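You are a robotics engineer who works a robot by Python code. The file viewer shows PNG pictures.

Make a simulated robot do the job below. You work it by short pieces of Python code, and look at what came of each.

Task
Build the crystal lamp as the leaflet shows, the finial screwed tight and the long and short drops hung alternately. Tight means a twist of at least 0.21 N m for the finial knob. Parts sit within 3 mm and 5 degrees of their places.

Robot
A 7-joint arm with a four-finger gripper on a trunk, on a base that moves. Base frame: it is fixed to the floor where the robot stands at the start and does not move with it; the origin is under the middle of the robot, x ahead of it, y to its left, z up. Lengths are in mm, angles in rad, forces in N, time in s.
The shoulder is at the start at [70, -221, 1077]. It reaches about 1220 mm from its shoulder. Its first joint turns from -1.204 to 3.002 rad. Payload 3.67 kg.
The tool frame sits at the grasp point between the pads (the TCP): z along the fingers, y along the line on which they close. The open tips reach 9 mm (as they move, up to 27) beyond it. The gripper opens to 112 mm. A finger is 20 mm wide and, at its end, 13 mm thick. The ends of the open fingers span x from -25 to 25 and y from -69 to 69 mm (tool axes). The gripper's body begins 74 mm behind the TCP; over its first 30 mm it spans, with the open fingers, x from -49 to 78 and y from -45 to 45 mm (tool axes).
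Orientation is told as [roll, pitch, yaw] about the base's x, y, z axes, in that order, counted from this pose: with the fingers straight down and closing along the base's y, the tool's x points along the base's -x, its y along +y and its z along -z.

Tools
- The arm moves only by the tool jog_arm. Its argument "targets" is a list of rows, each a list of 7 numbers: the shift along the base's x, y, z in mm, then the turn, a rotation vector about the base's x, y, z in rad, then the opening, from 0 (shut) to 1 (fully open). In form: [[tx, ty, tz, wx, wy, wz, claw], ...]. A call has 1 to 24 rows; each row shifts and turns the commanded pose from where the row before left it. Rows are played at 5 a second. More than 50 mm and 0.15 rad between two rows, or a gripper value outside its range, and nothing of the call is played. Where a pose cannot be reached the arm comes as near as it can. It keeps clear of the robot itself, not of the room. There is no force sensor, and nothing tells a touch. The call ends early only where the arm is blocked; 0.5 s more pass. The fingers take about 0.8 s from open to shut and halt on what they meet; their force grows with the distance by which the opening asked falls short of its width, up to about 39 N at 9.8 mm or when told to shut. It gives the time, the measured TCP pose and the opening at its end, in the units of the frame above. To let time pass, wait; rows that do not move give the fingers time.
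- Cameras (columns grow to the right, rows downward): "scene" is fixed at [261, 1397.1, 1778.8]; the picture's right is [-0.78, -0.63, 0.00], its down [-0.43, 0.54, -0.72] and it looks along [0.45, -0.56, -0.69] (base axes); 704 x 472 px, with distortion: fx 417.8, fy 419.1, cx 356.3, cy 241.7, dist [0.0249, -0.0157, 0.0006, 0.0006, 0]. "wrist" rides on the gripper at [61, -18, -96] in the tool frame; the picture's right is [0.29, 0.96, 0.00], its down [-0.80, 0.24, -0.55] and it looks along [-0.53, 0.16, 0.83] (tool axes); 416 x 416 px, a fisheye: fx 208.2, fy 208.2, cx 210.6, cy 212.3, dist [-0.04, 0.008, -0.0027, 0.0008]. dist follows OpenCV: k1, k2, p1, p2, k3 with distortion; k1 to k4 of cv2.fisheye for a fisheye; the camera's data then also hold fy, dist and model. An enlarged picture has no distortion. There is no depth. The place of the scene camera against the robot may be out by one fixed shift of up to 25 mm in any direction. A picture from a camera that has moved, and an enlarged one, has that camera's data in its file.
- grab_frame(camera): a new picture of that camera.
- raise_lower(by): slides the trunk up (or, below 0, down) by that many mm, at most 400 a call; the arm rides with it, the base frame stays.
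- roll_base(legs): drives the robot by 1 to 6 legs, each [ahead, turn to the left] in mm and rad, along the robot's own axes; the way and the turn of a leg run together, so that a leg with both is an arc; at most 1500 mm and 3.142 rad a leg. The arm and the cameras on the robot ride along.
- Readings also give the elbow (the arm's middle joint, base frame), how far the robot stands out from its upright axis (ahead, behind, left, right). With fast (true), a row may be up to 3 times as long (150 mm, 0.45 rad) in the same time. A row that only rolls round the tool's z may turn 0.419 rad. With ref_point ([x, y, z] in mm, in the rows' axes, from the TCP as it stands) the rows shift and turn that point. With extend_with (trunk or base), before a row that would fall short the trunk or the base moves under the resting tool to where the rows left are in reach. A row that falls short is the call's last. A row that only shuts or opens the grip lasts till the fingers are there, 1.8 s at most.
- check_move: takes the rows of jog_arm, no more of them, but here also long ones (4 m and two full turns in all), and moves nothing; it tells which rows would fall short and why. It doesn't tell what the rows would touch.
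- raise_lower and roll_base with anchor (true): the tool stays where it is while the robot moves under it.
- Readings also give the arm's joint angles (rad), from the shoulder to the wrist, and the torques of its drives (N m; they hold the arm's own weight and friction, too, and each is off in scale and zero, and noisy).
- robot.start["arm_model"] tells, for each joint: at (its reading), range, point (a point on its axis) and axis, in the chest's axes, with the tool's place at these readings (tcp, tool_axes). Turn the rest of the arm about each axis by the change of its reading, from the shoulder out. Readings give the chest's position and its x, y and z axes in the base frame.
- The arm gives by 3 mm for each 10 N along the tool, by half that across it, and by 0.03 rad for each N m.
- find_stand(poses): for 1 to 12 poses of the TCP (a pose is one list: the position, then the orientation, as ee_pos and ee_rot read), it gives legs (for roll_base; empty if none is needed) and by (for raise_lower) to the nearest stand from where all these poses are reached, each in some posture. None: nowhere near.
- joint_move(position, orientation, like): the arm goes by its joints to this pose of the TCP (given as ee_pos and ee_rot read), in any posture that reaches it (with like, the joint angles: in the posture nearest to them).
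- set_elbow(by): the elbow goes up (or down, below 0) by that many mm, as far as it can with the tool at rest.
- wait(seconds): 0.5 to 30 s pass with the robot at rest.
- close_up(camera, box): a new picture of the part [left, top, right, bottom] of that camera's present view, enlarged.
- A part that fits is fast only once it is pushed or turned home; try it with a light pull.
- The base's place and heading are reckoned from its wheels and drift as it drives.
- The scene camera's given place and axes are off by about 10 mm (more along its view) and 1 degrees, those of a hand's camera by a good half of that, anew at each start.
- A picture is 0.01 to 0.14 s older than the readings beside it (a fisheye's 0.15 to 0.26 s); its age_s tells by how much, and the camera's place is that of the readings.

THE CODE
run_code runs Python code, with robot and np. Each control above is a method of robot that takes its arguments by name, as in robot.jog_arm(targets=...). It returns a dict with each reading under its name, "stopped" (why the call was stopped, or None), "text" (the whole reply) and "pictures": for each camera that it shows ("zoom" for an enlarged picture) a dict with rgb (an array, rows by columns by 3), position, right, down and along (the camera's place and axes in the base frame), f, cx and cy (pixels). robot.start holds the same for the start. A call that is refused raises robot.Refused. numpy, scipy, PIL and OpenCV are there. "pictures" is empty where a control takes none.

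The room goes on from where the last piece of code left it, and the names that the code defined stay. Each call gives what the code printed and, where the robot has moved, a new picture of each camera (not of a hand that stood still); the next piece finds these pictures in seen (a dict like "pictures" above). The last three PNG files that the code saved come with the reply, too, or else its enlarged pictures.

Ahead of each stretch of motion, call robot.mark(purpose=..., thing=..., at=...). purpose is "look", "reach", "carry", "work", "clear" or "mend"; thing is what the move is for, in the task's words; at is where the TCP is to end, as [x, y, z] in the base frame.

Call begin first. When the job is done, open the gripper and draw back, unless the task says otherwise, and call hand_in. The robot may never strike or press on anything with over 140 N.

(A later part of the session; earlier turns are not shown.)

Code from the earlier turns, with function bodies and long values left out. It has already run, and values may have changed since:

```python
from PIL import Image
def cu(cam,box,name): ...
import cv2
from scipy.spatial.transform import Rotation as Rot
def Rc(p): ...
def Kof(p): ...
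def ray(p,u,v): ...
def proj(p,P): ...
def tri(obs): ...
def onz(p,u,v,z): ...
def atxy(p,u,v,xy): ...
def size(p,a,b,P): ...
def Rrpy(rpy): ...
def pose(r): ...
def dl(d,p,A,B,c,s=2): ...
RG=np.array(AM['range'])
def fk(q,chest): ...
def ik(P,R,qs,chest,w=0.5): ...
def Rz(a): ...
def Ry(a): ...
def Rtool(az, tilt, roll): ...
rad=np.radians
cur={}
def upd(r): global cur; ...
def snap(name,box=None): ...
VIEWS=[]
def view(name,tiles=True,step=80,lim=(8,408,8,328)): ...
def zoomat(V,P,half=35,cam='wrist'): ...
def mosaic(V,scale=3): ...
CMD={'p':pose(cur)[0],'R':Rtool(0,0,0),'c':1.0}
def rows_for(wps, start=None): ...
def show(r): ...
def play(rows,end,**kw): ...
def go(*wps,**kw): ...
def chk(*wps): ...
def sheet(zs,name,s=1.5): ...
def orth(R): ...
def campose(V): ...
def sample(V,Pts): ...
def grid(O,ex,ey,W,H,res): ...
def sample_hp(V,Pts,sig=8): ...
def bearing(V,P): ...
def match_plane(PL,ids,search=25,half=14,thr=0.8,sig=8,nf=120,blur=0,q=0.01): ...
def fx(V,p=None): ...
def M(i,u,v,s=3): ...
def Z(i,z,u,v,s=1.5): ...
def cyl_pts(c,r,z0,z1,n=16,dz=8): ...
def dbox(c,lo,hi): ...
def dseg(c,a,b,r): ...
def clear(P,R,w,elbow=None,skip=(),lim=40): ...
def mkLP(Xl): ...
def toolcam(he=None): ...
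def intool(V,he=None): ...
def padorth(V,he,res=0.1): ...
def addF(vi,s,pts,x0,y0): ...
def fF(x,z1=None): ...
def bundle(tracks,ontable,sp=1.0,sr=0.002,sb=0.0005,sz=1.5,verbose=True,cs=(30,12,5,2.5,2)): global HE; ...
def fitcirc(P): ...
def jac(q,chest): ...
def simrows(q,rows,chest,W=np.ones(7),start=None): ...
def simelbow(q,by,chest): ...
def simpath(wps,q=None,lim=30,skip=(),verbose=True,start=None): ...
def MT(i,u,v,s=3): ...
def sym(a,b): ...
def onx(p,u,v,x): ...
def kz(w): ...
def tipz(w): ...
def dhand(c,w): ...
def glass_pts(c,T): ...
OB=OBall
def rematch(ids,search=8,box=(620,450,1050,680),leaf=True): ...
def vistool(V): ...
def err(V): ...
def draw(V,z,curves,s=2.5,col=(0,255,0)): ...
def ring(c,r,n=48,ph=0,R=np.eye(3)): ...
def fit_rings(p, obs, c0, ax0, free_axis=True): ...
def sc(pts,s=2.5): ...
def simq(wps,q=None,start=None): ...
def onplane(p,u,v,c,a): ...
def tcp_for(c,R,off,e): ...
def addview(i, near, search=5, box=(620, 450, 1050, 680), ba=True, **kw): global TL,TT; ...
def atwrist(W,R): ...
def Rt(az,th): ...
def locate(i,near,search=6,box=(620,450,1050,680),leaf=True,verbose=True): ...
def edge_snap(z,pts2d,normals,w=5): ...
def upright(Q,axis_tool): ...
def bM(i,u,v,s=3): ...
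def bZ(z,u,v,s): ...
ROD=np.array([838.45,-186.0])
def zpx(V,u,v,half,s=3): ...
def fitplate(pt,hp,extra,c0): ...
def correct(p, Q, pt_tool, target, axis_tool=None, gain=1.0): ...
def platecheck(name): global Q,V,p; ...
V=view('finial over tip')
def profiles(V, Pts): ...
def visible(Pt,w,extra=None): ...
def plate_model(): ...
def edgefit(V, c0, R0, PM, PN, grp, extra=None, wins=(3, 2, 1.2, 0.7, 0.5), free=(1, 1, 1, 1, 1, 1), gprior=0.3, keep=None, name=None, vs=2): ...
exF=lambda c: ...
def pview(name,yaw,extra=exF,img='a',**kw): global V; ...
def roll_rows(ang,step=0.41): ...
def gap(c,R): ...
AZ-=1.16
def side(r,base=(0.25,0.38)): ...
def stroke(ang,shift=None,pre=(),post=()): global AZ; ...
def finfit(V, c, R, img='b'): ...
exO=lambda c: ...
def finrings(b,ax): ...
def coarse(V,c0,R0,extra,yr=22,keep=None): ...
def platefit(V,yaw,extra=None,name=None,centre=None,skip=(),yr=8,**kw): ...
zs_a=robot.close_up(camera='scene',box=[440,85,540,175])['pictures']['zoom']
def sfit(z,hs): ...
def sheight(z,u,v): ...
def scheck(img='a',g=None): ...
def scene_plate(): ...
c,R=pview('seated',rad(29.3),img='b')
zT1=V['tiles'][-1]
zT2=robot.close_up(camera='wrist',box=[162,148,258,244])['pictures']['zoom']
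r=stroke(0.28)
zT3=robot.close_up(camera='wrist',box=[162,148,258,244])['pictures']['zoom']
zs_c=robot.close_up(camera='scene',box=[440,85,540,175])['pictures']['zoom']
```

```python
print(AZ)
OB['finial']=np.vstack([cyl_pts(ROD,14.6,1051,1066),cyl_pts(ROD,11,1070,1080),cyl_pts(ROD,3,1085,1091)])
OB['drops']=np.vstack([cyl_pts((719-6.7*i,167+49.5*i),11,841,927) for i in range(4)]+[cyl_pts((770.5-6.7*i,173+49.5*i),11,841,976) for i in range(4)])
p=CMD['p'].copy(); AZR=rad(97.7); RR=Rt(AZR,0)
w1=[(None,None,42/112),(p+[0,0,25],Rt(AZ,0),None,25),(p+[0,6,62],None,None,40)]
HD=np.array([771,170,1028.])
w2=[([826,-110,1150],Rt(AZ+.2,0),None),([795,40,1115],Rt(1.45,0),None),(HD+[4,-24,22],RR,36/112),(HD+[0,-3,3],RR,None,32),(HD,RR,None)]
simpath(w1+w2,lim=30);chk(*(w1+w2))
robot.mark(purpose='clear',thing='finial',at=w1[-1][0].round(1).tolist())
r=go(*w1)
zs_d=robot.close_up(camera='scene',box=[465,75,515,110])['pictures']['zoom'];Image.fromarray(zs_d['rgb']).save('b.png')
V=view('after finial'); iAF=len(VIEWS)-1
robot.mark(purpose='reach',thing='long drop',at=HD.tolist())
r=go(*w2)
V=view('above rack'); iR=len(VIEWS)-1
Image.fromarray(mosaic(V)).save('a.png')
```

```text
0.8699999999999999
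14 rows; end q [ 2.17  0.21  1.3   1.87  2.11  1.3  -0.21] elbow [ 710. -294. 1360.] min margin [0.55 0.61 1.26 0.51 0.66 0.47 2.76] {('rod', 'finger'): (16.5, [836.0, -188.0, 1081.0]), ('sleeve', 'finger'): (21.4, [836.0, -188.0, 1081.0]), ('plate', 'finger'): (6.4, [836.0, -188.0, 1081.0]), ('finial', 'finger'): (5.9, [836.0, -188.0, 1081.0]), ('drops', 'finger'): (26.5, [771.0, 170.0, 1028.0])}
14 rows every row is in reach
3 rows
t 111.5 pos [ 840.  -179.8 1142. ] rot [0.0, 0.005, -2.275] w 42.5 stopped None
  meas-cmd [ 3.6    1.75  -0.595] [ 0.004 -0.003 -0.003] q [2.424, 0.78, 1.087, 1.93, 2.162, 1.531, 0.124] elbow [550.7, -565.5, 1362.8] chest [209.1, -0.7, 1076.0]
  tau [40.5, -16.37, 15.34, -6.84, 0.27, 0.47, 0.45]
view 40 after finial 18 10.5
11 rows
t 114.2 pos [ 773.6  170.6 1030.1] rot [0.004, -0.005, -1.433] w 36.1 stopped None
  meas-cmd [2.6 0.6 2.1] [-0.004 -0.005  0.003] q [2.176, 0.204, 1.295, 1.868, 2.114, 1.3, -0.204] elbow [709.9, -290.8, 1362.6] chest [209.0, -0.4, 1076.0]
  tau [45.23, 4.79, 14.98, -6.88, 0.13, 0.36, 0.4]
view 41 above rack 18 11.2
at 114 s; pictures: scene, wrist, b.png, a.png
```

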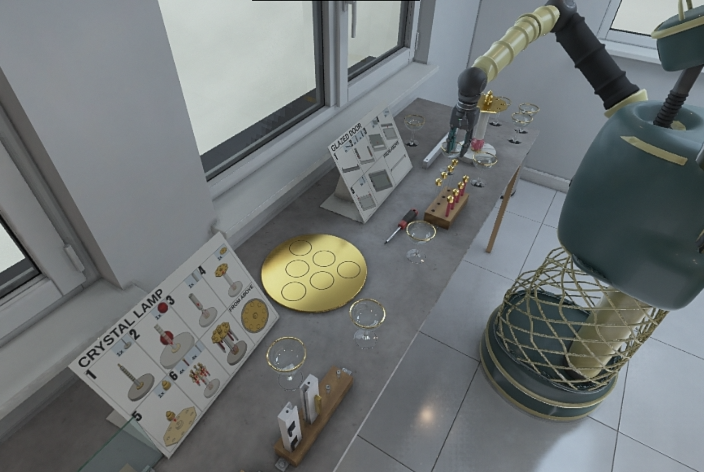

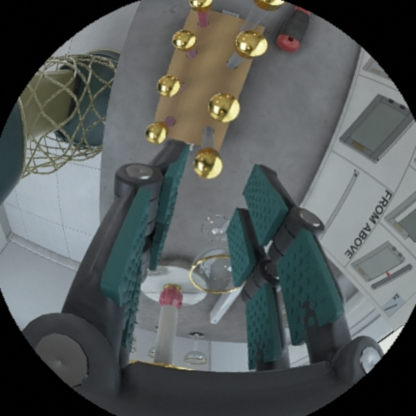

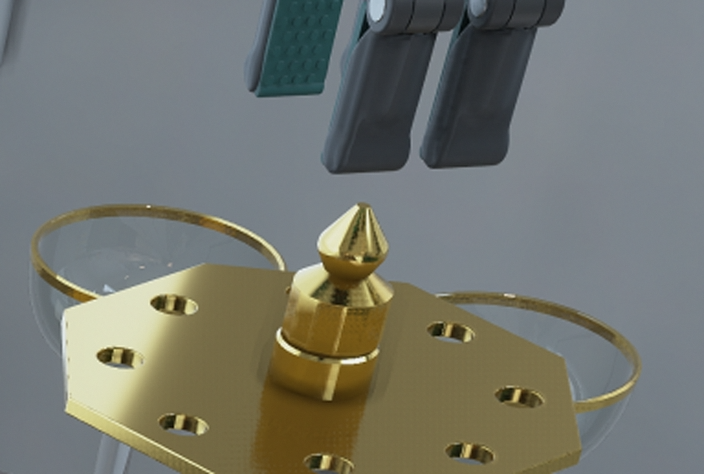

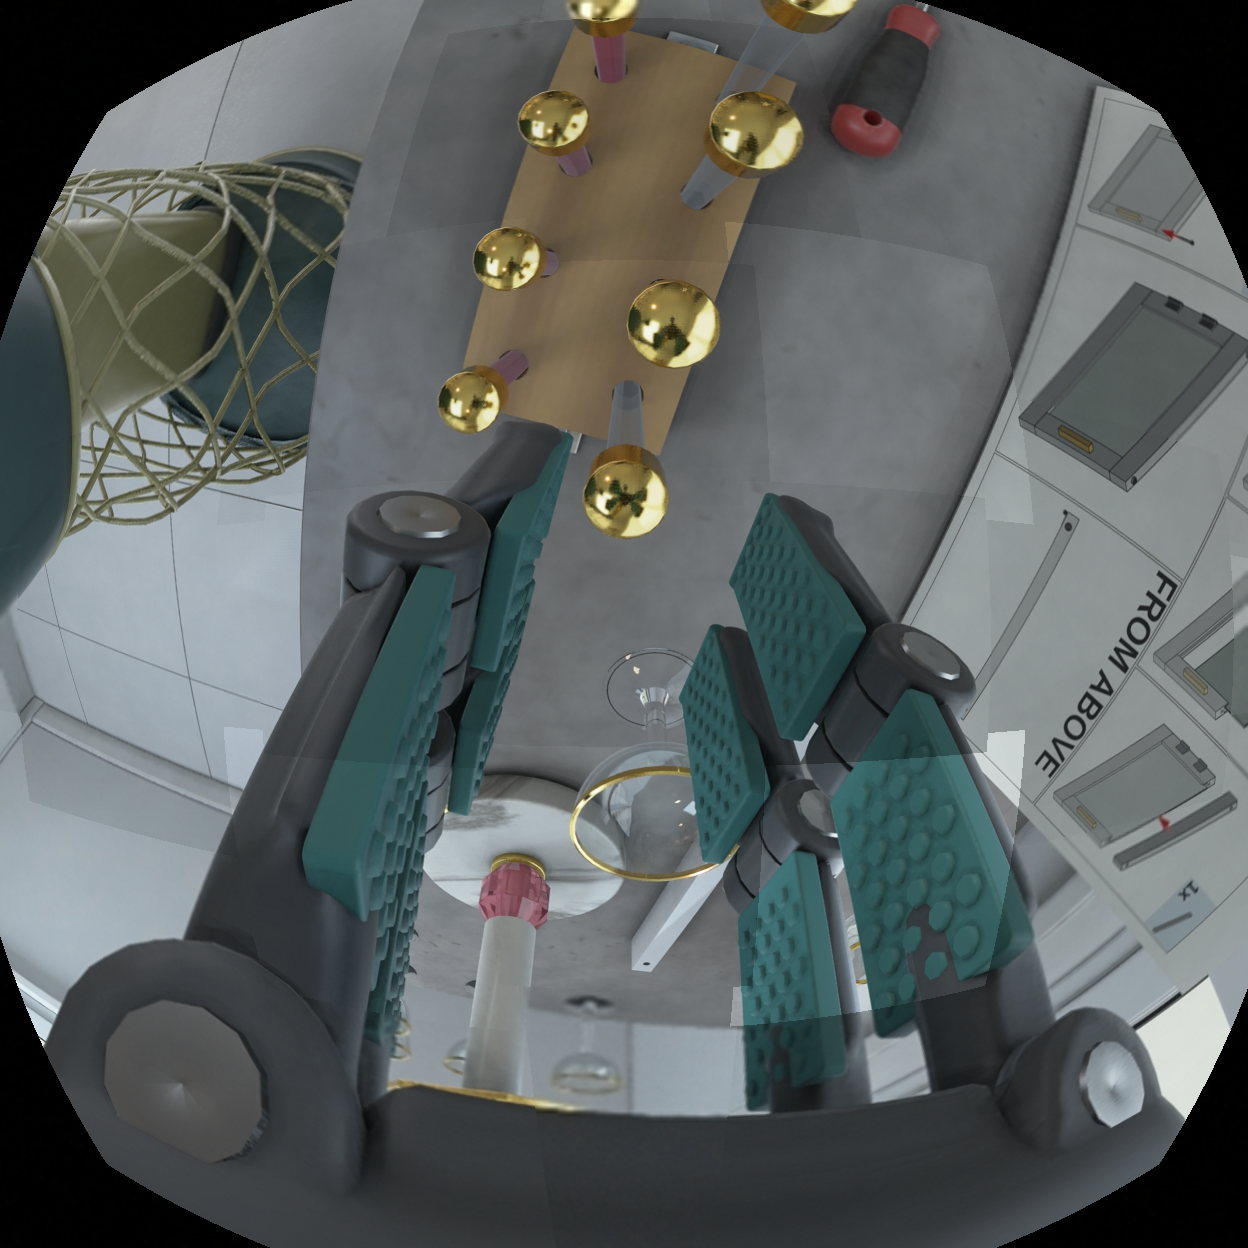

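```python
locate(iR,[0,1,12,14])
e,er=err(V)
zc0=zpx(V,626,470,32)
for u,v in [(673,322),(755,135),(470,400),(508,258),(553,122),(603,20),(810,10)]: zpx(V,u,v,26)
Image.fromarray(draw(V,zc0,[])).save('a.png')
m12=mosaic(VIEWS[12],6)[1280:1860,700:1200]; Image.fromarray(m12).resize((1000,1160),Image.LANCZOS).save('b.png')
zsr=robot.close_up(camera='scene',box=[425,150,480,215])['pictures']['zoom'];Image.fromarray(zsr['rgb']).resize((1408,948),Image.LANCZOS).save('c.png')
```

```text
locate 41 n 98 inl 86 d [-0.18 -0.15 -1.03] [-2.7  1.1  0.3] sd [0.19 0.1  0.17] [0.2 0.6 0.2]
vis-cmd [2.239 0.179 1.587] [-6.844 -2.626  3.673]
at 114 s; pictures: a.png, b.png, c.png
```

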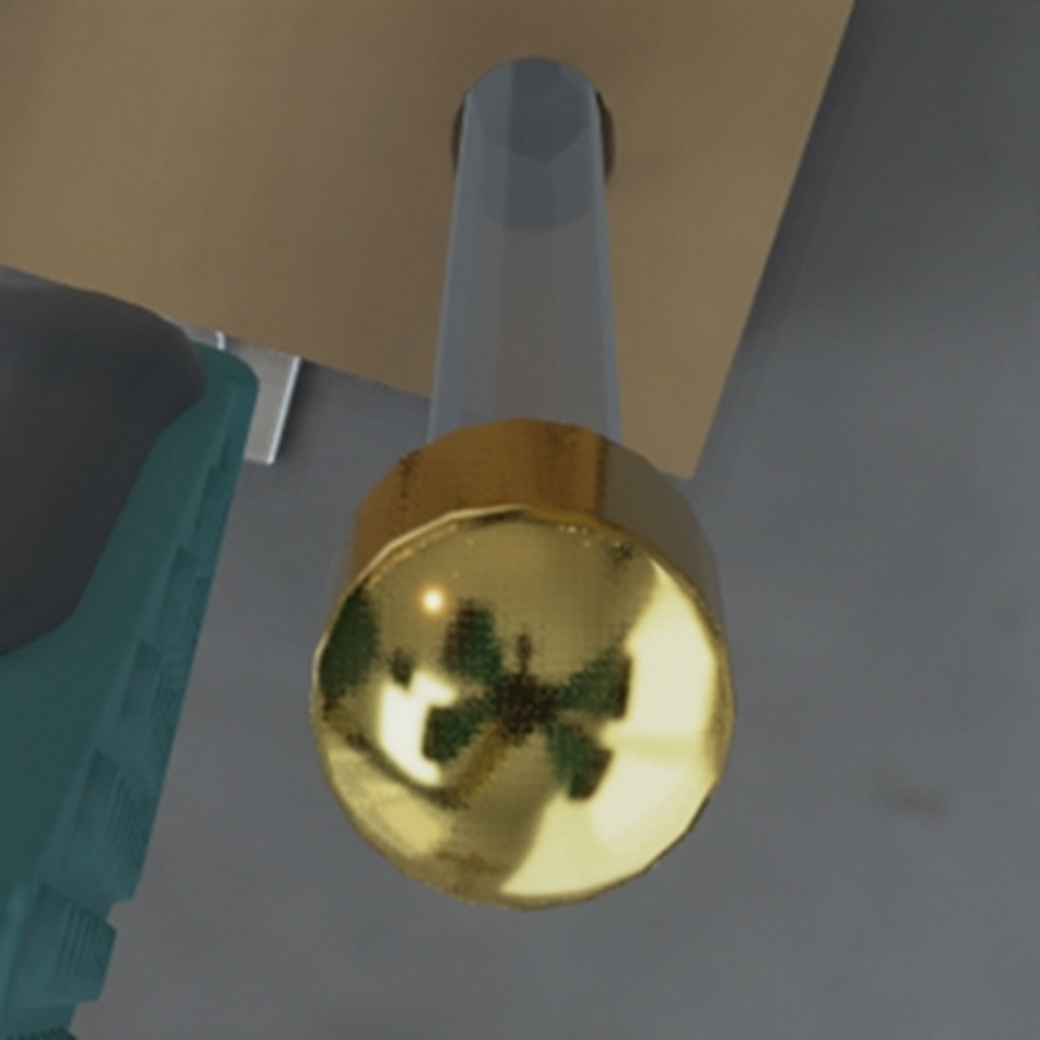

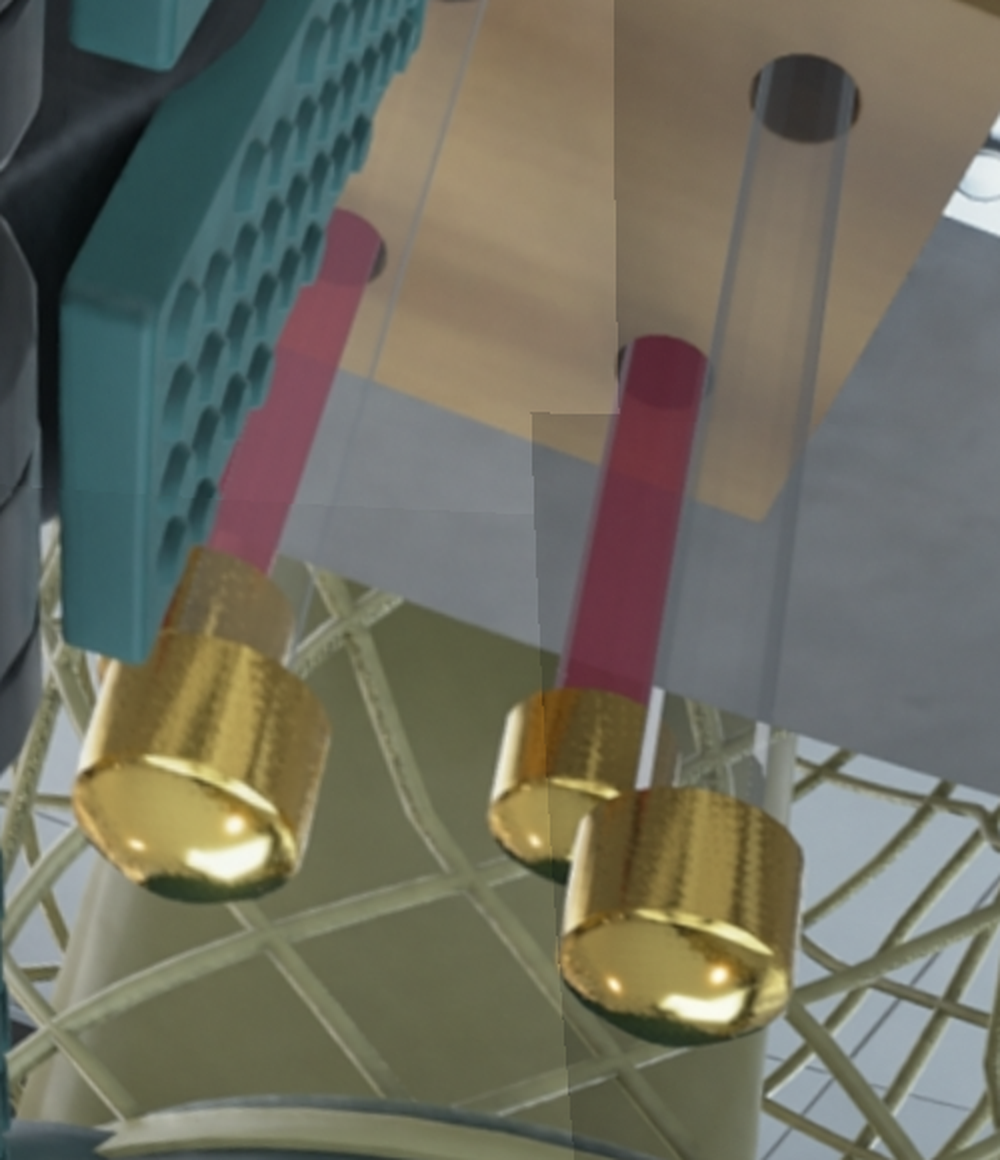

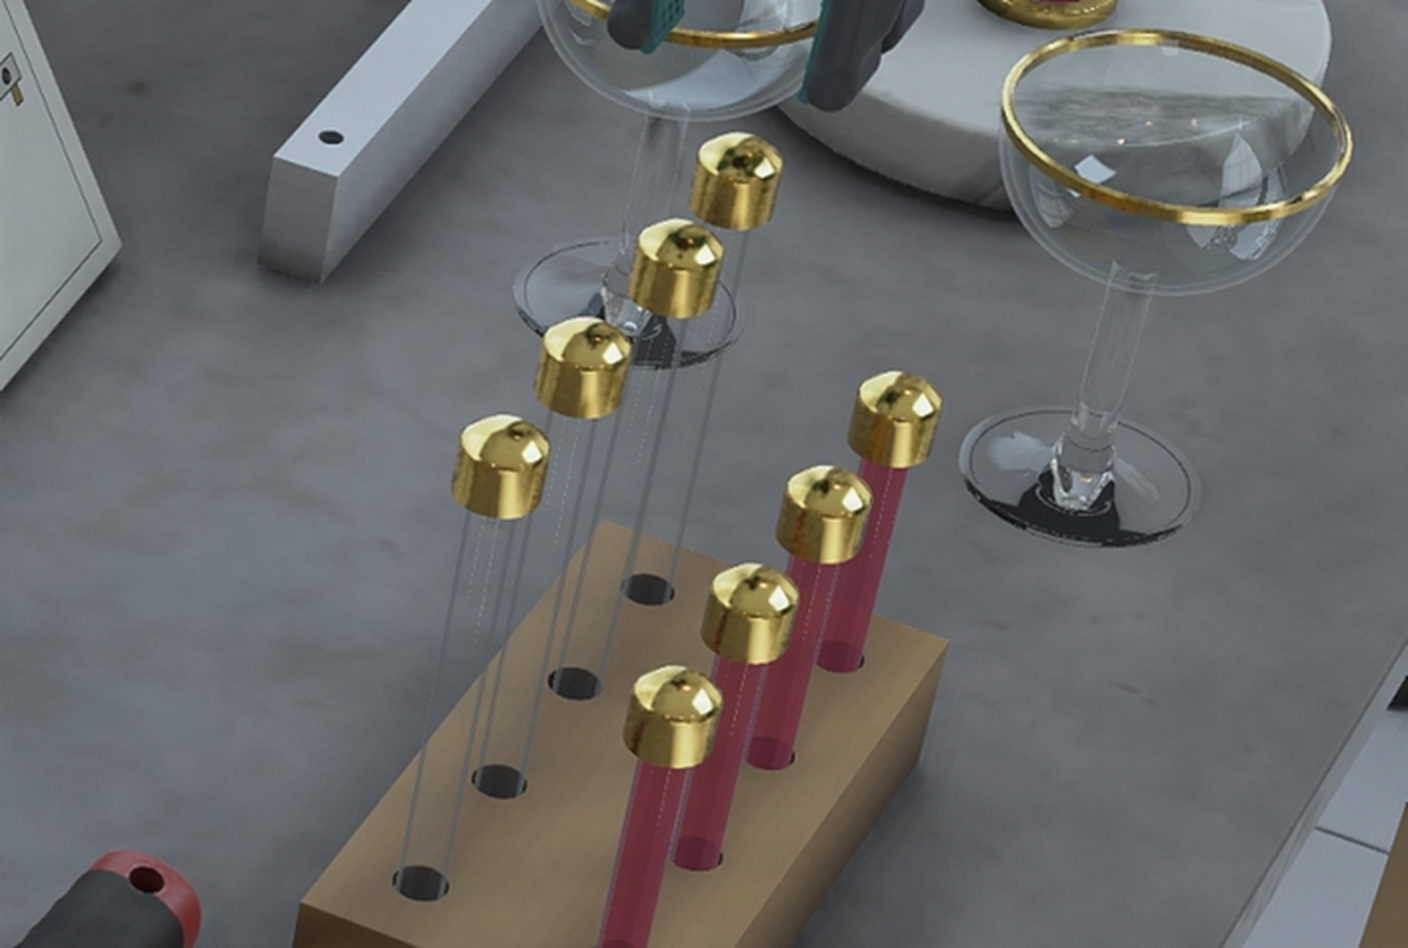

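```python
def M12(u,v): return M(12,700+u/2,1280+v/2,6)
rim0=[(311,710),(335,610),(410,535),(520,507),(630,535),(710,615),(735,710),(705,815),(620,888),(525,910),(420,888),(338,810)]
cc,rs=tri([M12(676,973),Z(iR,zc0,523,714,2.5)]);print(cc,rs)
for z in (cc[2]-1,cc[2],cc[2]+1): print(z,fitcirc([onz(*Z(iR,zc0,u,v,2.5),z) for u,v in rim0])[:2])
c0,r0,_=fitcirc([onz(*Z(iR,zc0,u,v,2.5),cc[2]) for u,v in rim0])
o,d=ray(*M12(676,973)); dirn=-d[:2]/np.linalg.norm(d[:2])
print('bottom edge',atxy(*M12(690,788),c0+r0*dirn),'rim edge',atxy(*M12(680,915),c0+r0*dirn),'apex',atxy(*M12(675,1043),c0))
print('hole c0',tri([M12(805,98),Z(iR,zc0,533,143,2.5)]),'dia',np.linalg.norm(onz(*Z(iR,zc0,451,140,2.5),839)-onz(*Z(iR,zc0,615,150,2.5),839)))
print('rod width',np.linalg.norm(atxy(*M12(692,500),c0)-atxy(*M12(808,512),c0)))
CAPS={}
for k,o in {'c0':[M(0,352,571),M(iR,626,497)],'c1':[M(0,438,577),M(iR,673,324)],'c2':[M(0,546,595),M(iR,756,131)],'r0':[M(0,386,435),M(iR,469,403)],'r1':[M(0,474,442),M(iR,507,258)],'r2':[M(0,569,454),M(iR,553,120)]}.items():
    P,rs=tri(o);print(k,P,rs);CAPS[k]=P
CAPS['c3']=onz(*M(0,650,609),CAPS['c2'][2]);CAPS['r3']=onz(*M(0,665,469),CAPS['r2'][2]);print(CAPS['c3'],CAPS['r3'])
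print('holes',[onz(*M(0,u,v),839).round(1) for u,v in [(425,479),(496,487),(569,496),(644,507)]])
```

```text
[770.436 171.964 969.067] [0.03, 0.03]
968.0671761152246 (array([770.601, 171.503]), np.float64(10.419260171002046))
969.0671761152246 (array([770.447, 171.86 ]), np.float64(10.34601328945839))
970.0671761152246 (array([770.293, 172.217]), np.float64(10.27276640804321))
bottom edge [779.659 176.684 955.988] rim edge [779.891 176.103 969.748] apex [770.678 171.3   976.412]
hole c0 (array([770.409, 171.97 , 839.768]), [0.12, 0.12]) dia 13.85866106975215
rod width 12.020591212106167
c0 [770.134 174.095 970.321] [0.83, 0.83]
c1 [762.42  216.48  969.009] [0.98, 0.98]
c2 [758.326 267.39  968.071] [0.48, 0.48]
r0 [719.176 166.056 918.631] [0.88, 0.88]
r1 [712.854 213.304 918.352] [0.27, 0.27]
r2 [706.902 260.484 918.716] [0.52, 0.52]
[752.278 314.965 968.071] [701.338 308.081 918.716]
holes [array([771.3, 172.4, 839. ]), array([765.4, 220.1, 839. ]), array([759.1, 267.2, 839. ]), array([753. , 315.1, 839. ])]
at 114 s; pictures: none, as the robot has not moved
```

```python
p,Q=vistool(V)
CAP=np.array([770.45,171.9,969.2])   # centre of the cap's upper rim
CO=np.array([0,0,14.8])              # where that point is to sit in the hand
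dR=Rot.from_rotvec(-0.7*er*[1,1,0]).as_matrix(); RR2=dR@RR
G=CAP+[0,0,CO[2]]-e*[0.9,1,0.5]
robot.mark(purpose='reach',thing='long drop',at=G.round(1).tolist())
r=go((G+[0,0,22],RR2,None,24),(G+[0,0,5],None,None,17),(G,None,None),(None,None,27/112),(None,None,20/112),(None,None,14/112))
V=view('drop0 gripped',tiles=False); zd=zpx(V,630,540,48)
Image.fromarray(draw(intool(V),zd,[ring(CO,10.45),ring(CO+[0,0,13.4],10.45)])).save('a.png')
```

```text
6 rows
t 116.0 pos [772.3 173.5 986.3] rot [-0.002, 0.005, -1.433] w 18.6 stopped None
  meas-cmd [3.865 1.779 3.093] [-0.     0.001  0.003] q [2.136, 0.192, 1.26, 1.894, 2.066, 1.241, -0.176] elbow [723.5, -286.3, 1345.9] chest [210.5, -1.6, 1077.0]
  tau [45.87, 3.72, 14.32, -5.4, 0.3, 0.46, 0.44]
view 42 drop0 gripped 0 0.8
at 116 s; pictures: scene, wrist, a.png
```

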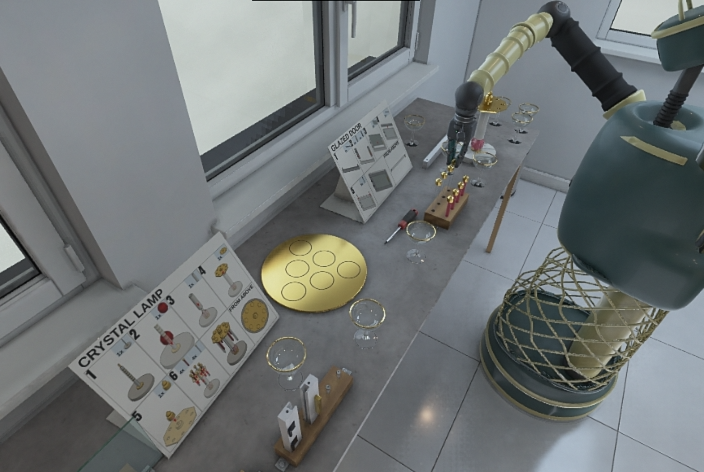

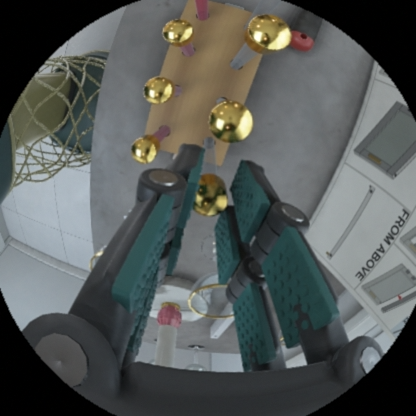

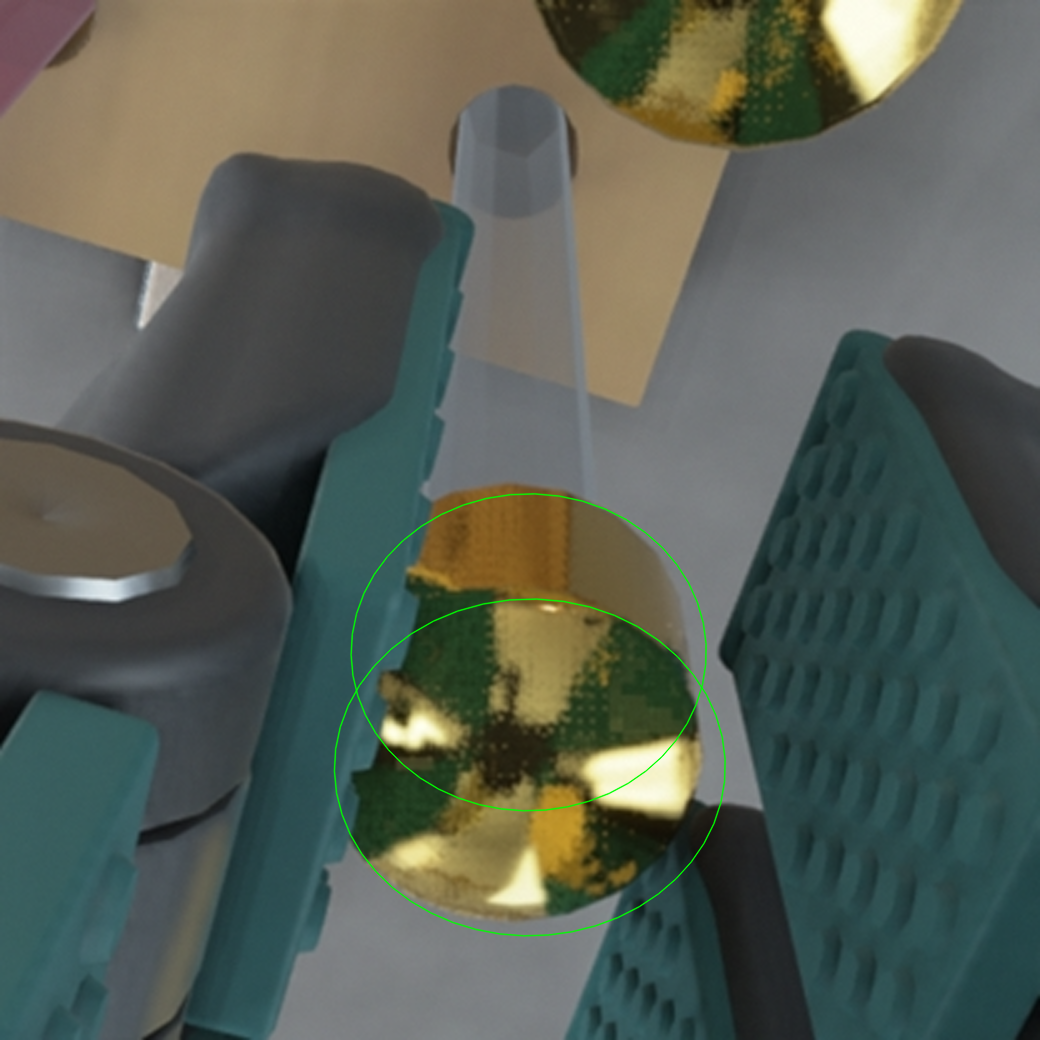

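```python
import inspect
V=view('c0 gripped',lim=(88,328,88,328))
z=zoomat(dict(V,w=fx(intool(V)),tiles=V['tiles']),[0,0,16],half=36)
print(toolcam())
im=draw(intool(V),z,[ring([0,0,14.8],10.5),ring([0,0,28.2],10.5)])
Image.fromarray(im).save('a.png')
Image.fromarray(mosaic(V)).save('b.png')
zs=robot.close_up(camera='scene',box=[425,140,490,215])['pictures']['zoom']
Image.fromarray(zs['rgb']).resize((zs['rgb'].shape[1]*2,zs['rgb'].shape[0]*2),Image.LANCZOS).save('c.png')
```

```text
view 43 c0 gripped 9 5.3
(array([ 54.444, -17.031, -81.148]), array([[ 0.29 , -0.799, -0.527],
       [ 0.957,  0.239,  0.163],
       [-0.005, -0.552,  0.834]]))
at 116 s; pictures: a.png, b.png, c.png
```

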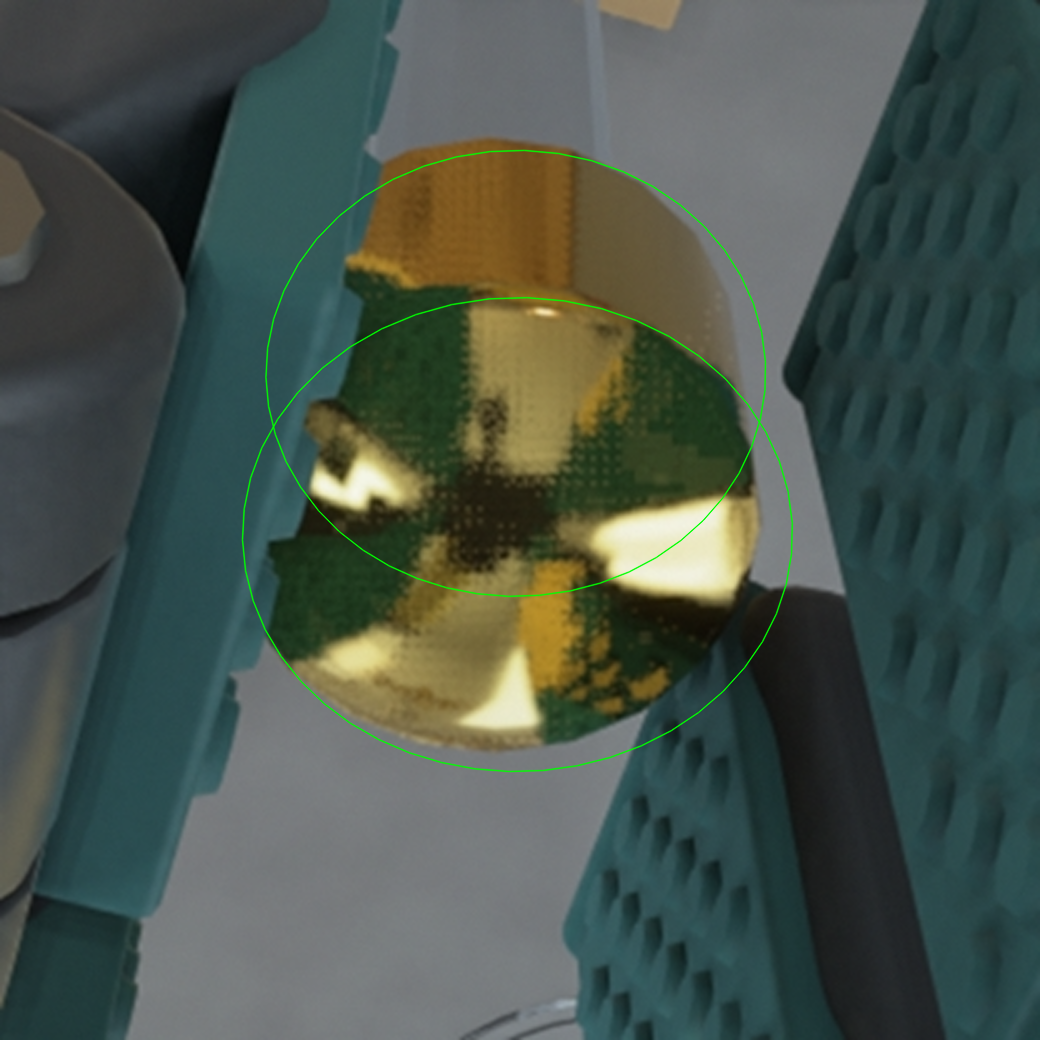

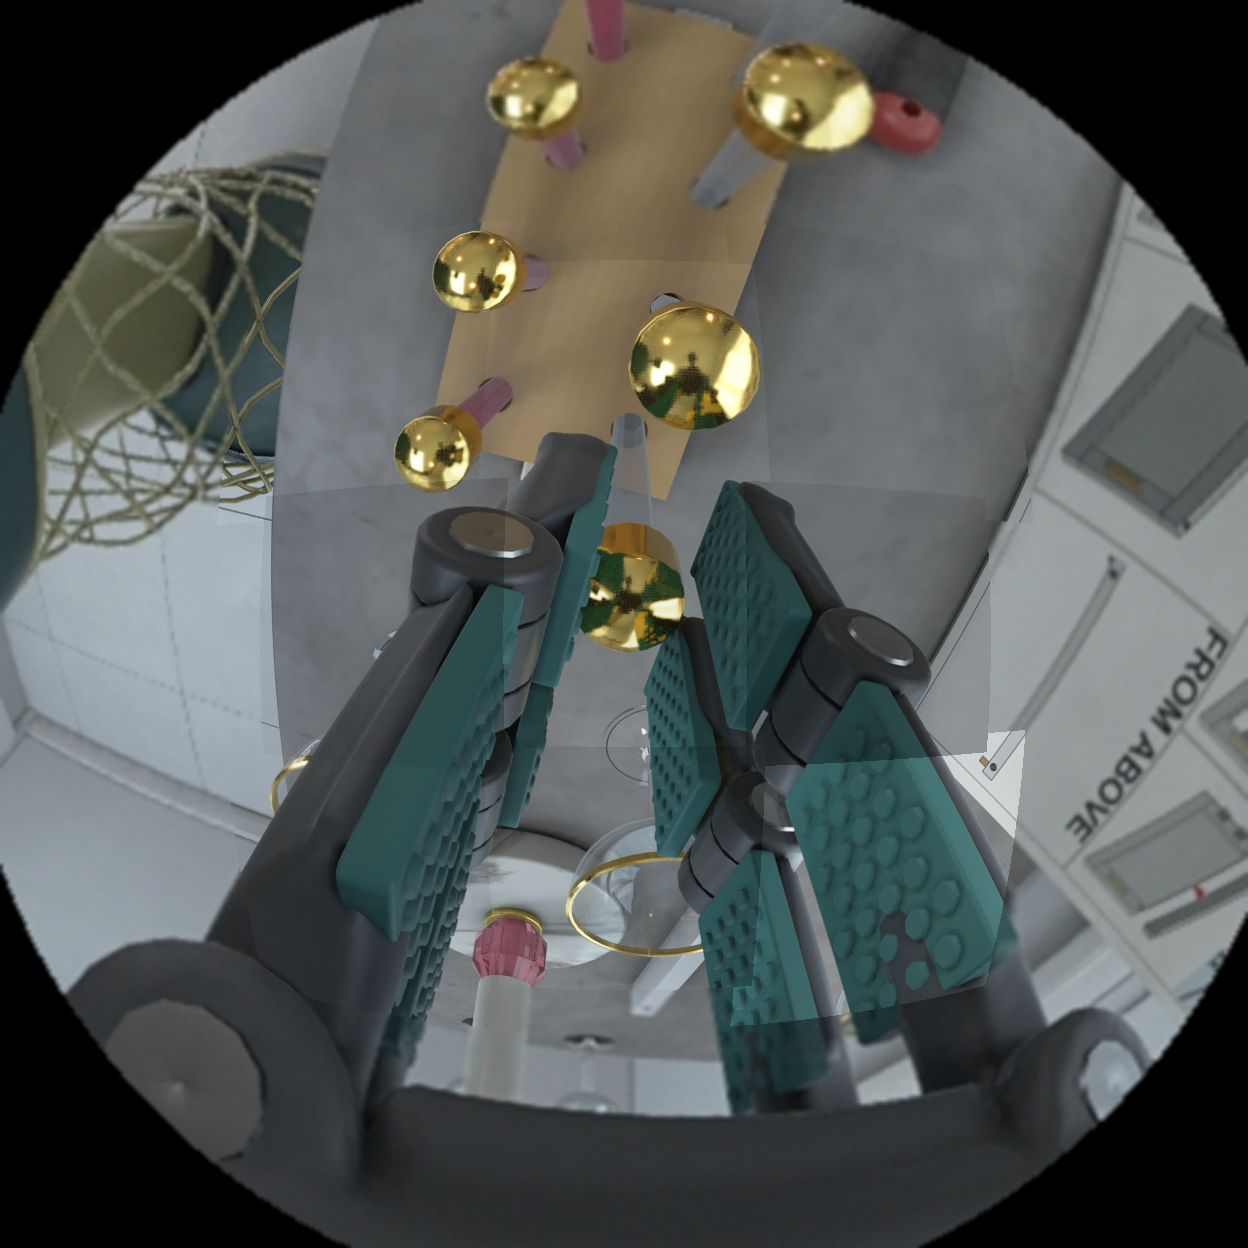

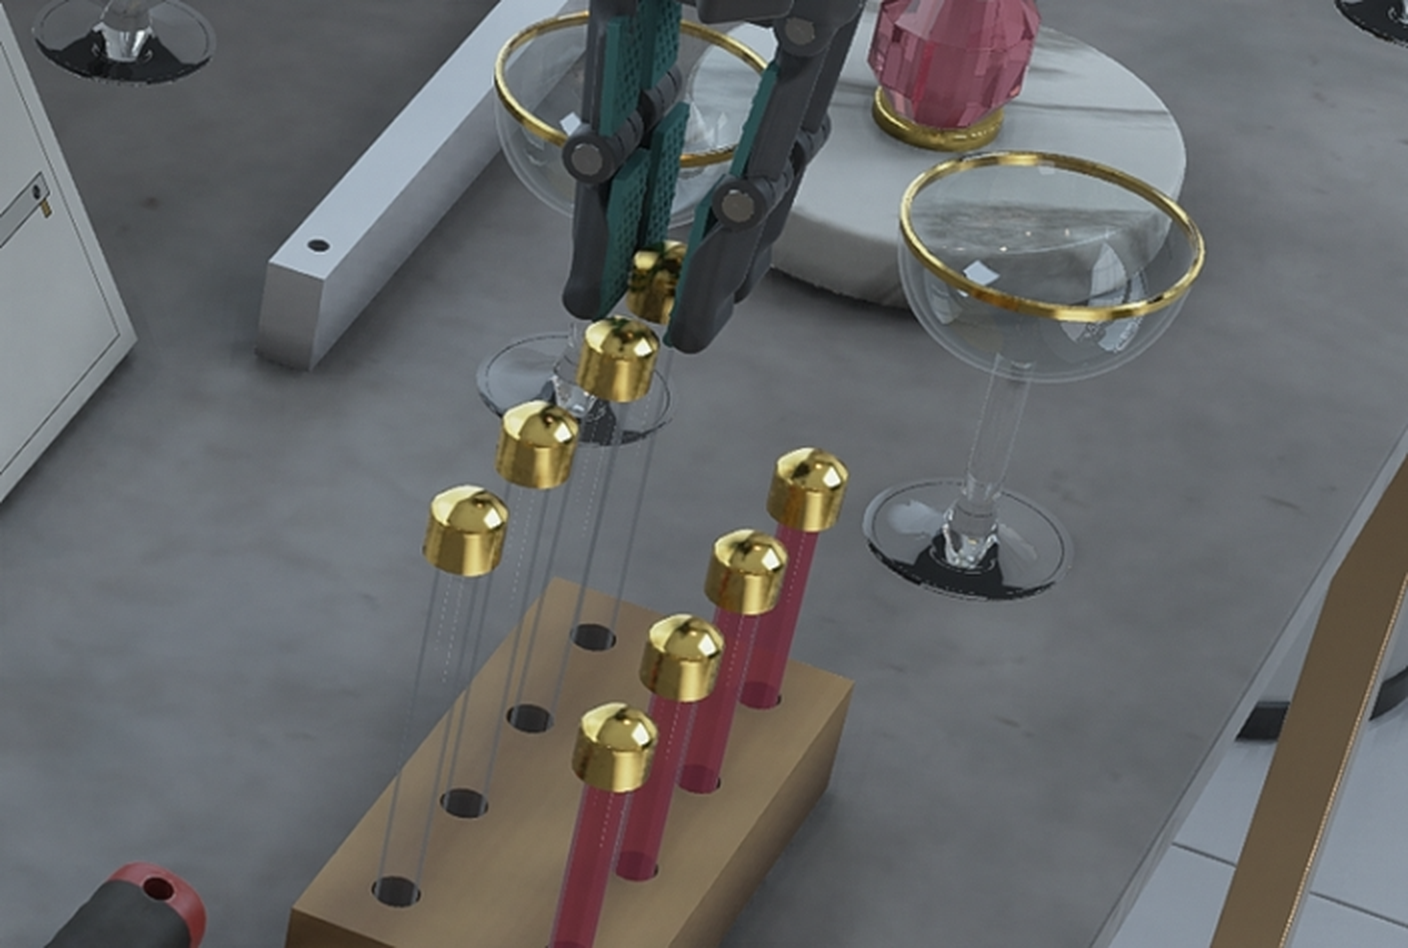

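```python
pz=fx(intool(V),z)
rim=sc([(470,288),(540,293),(600,308),(757,520),(745,590),(720,645),(650,708),(580,738),(500,749),(420,742),(350,712),(290,662)])
bot=sc([(385,160),(440,143),(490,138),(570,148),(640,182),(700,240)])
for r in (10.0,10.25,10.5):
  for h in (12,13.4):
    print(r,h,fit_rings(pz,[(0,r,rim),(h,r,bot)],[0,0,15],[0,0,1.],free_axis=False))
locate(43,[41,0,1,12,14],leaf=False)
e,er=err(V)
print(vistool(V))
for k in range(8):
    a=rad(29.15+45*k); print(k,(np.array([838.7,-185.3])+58*np.array([np.cos(a),np.sin(a)])).round(1))
```

```text
10.0 12 (array([ 2.301, -1.695, 11.731]), array([ 0., -0.,  1.]), np.float64(0.2013573849390136))
10.0 13.4 (array([ 1.318, -1.319, 13.243]), array([0., 0., 1.]), np.float64(0.07555263780533018))
10.25 12 (array([ 1.21 , -1.393, 13.725]), array([ 0., -0.,  1.]), np.float64(0.23747757044652124))
10.25 13.4 (array([ 0.223, -1.015, 15.243]), array([0., 0., 1.]), np.float64(0.10095889969706327))
10.5 12 (array([ 0.12 , -1.092, 15.719]), array([ 0., -0.,  1.]), np.float64(0.27394414439174264))
10.5 13.4 (array([-0.87 , -0.712, 17.242]), array([0., 0., 1.]), np.float64(0.13218050986914207))
locate 43 n 29 inl 19 d [-0.12 -0.04 -0.61] [-0.4  0.7 -0.6] sd [0.53 0.27 0.25] [0.8 1.6 0.5]
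vis-cmd [3.289 1.397 2.748] [-1.966  1.825  2.554]
(array([771.724, 173.118, 985.954]), array([[-0.137,  0.991, -0.004],
       [ 0.991,  0.137,  0.003],
       [ 0.003, -0.003, -1.   ]]))
0 [ 889.4 -157. ]
1 [ 854.5 -129.5]
2 [ 810.4 -134.6]
3 [ 782.9 -169.5]
4 [ 788.  -213.6]
5 [ 822.9 -241.1]
6 [ 867. -236.]
7 [ 894.5 -201.1]
at 116 s; pictures: none, as the robot has not moved
```

```python
PC=np.array([838.7,-185.3]); YAW=29.15
def hole(k): a=rad(YAW+45*k); return PC+58*np.array([np.cos(a),np.sin(a)])
print(cur['joint angles'],RG.T, cur["joints allow a turn about the tool's z of"])
p0=CMD['p'].copy()
for k,az in [(0,97.7),(1,97.7),(2,97.7),(3,97.7),(4,97.7),(5,97.7),(6,97.7),(7,97.7),(0,119.15),(4,119.15),(2,29.15),(6,29.15),(1,164.15),(5,164.15),(3,74.15),(7,74.15)]:
    h=hole(k);R=Rt(rad(az),0)
    print(k,az,end=' ')
    simpath([(p0+[0,0,60],None),([790,60,1170],None),([*h,1230],R),([*h,1068],R)],skip=('drops','rod','sleeve','plate'),lim=12)
```

```text
[2.136, 0.192, 1.26, 1.894, 2.066, 1.241, -0.176] [[-1.152 -0.401 -2.566  0.035 -2.862 -2.007 -3.002]
 [ 2.967  2.566  2.566  2.513  2.862  2.007  3.002]] [3.665, -2.967]
0 97.7 16 rows; end q [ 2.17  0.75  1.24  1.87  2.    1.54 -0.67] elbow [ 621. -553. 1293.] min margin [0.67 0.6  1.19 0.64 0.63 0.26 2.26] {}
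1 97.7 15 rows; end q [ 2.19  0.74  1.25  1.95  2.02  1.52 -0.59] elbow [ 620. -547. 1303.] min margin [0.65 0.6  1.19 0.57 0.63 0.29 2.34] {}
2 97.7 15 rows; end q [ 2.21  0.78  1.26  2.05  2.04  1.51 -0.53] elbow [ 601. -566. 1304.] min margin [0.61 0.6  1.19 0.46 0.63 0.29 2.4 ] {}
3 97.7 16 rows; end q [ 2.24  0.87  1.26  2.12  2.03  1.54 -0.53] elbow [ 571. -599. 1291.] min margin [0.59 0.6  1.19 0.39 0.63 0.26 2.4 ] {}
4 97.7 17 rows; end q [ 2.24  0.95  1.25  2.12  2.01  1.58 -0.6 ] elbow [ 546. -627. 1272.] min margin [0.58 0.6  1.19 0.4  0.63 0.22 2.34] {}
5 97.7 17 rows; end q [ 2.22  0.96  1.23  2.04  1.98  1.6  -0.69] elbow [ 546. -631. 1264.] min margin [0.6  0.6  1.19 0.48 0.63 0.2  2.26] {}
6 97.7 17 rows; end q [ 2.19  0.91  1.23  1.93  1.97  1.59 -0.74] elbow [ 571. -611. 1269.] min margin [0.64 0.6  1.19 0.58 0.63 0.21 2.2 ] {}
7 97.7 17 rows; end q [ 2.17  0.82  1.23  1.86  1.98  1.57 -0.73] elbow [ 602. -579. 1281.] min margin [0.66 0.6  1.19 0.64 0.63 0.24 2.21] {}
0 119.15 16 rows; end q [ 2.11  0.77  1.31  1.87  1.97  1.58 -1.03] elbow [ 628. -558. 1275.] min margin [0.68 0.6  1.18 0.64 0.63 0.23 1.91] {}
4 119.15 17 rows; end q [ 2.18  0.96  1.32  2.12  1.99  1.62 -0.96] elbow [ 554. -630. 1255.] min margin [0.64 0.6  1.15 0.4  0.63 0.19 1.99] {}
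2 29.15 19 rows; end q [2.42 0.71 1.   2.05 2.15 1.36 0.58] elbow [ 568. -540. 1375.] min margin [0.42 0.6  1.19 0.46 0.54 0.42 2.42] {}
6 29.15 19 rows; end q [2.38 0.84 0.98 1.93 2.07 1.46 0.39] elbow [ 549. -592. 1329.] min margin [0.46 0.6  1.19 0.58 0.61 0.33 2.61] {}
1 164.15 18 rows; end q [ 2.01  0.77  1.46  1.95  1.94  1.64 -1.69] elbow [ 644. -557. 1245.] min margin [0.68 0.6  1.01 0.57 0.63 0.17 1.26] {}
5 164.15 18 rows; end q [ 2.04  0.99  1.46  2.04  1.93  1.7  -1.81] elbow [ 565. -637. 1216.] min margin [0.68 0.6  1.02 0.48 0.63 0.11 1.16] {}
3 74.15 16 rows; end q [ 2.31  0.86  1.17  2.12  2.06  1.49 -0.15] elbow [ 561. -594. 1313.] min margin [0.52 0.6  1.19 0.39 0.61 0.3  2.63] {}
7 74.15 17 rows; end q [ 2.23  0.8   1.15  1.86  2.02  1.52 -0.34] elbow [ 594. -574. 1301.] min margin [0.61 0.6  1.19 0.64 0.63 0.28 2.59] {}
at 116 s; pictures: none, as the robot has not moved
```

```python
h=hole(1); R=CMD['R'].copy()
HV=np.array([h[0]-2.5,h[1]-1,1231])
wps=[(p0+[0,0,12],None),(p0+[0,0,36],None),(p0+[0,0,68],None),(p0+[3,-14,108],None),([779,132,1128],None),([790,98,1160],None),([803,58,1188],None),([817,15,1212],None),([830,-30,1228],None),([841,-74,1236],None),([848,-108,1237],None),(HV+[-0.8,5,3],None),(HV,None),(HV,None)]
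simpath(wps,skip=('drops',)); chk(*wps)
robot.mark(purpose='carry',thing='long drop',at=[float(h[0]),float(h[1]),1068.])
r=go(*wps)
V=view('c0 hover',lim=(88,328,8,248))
z=zoomat(dict(V,w=fx(intool(V)),tiles=V['tiles']),[0,0,178],half=35)
im=draw(intool(V),z,[ring([0,-1,168],6),np.array([[0,-1,178.]])])
Image.fromarray(im).save('a.png')
Image.fromarray(mosaic(V)).save('b.png')
zs=robot.close_up(camera='scene',box=[460,40,530,110])['pictures']['zoom']
Image.fromarray(zs['rgb']).resize((zs['rgb'].shape[1]*2,zs['rgb'].shape[0]*2),Image.LANCZOS).save('c.png')
```

```text
19 rows; end q [ 2.32  0.69  1.35  1.76  2.18  1.73 -0.65] elbow [ 597. -525. 1359.] min margin [0.65 0.6  1.19 0.63 0.62 0.28 2.35] {}
19 rows every row is in reach
19 rows
t 120.2 pos [ 853.2 -128.5 1231.3] rot [-0.004, 0.005, -1.433] w 18.6 stopped None
  meas-cmd [1.159 2.005 0.3  ] [-0.     0.003  0.003] q [2.325, 0.689, 1.337, 1.763, 2.187, 1.719, -0.654] elbow [595.0, -524.5, 1361.5] chest [210.6, -1.6, 1076.9]
  tau [43.21, -11.89, 15.2, -7.3, 0.16, 0.48, 0.5]
view 44 c0 hover 9 5.8
at 120 s; pictures: scene, wrist, a.png, b.png, c.png
```

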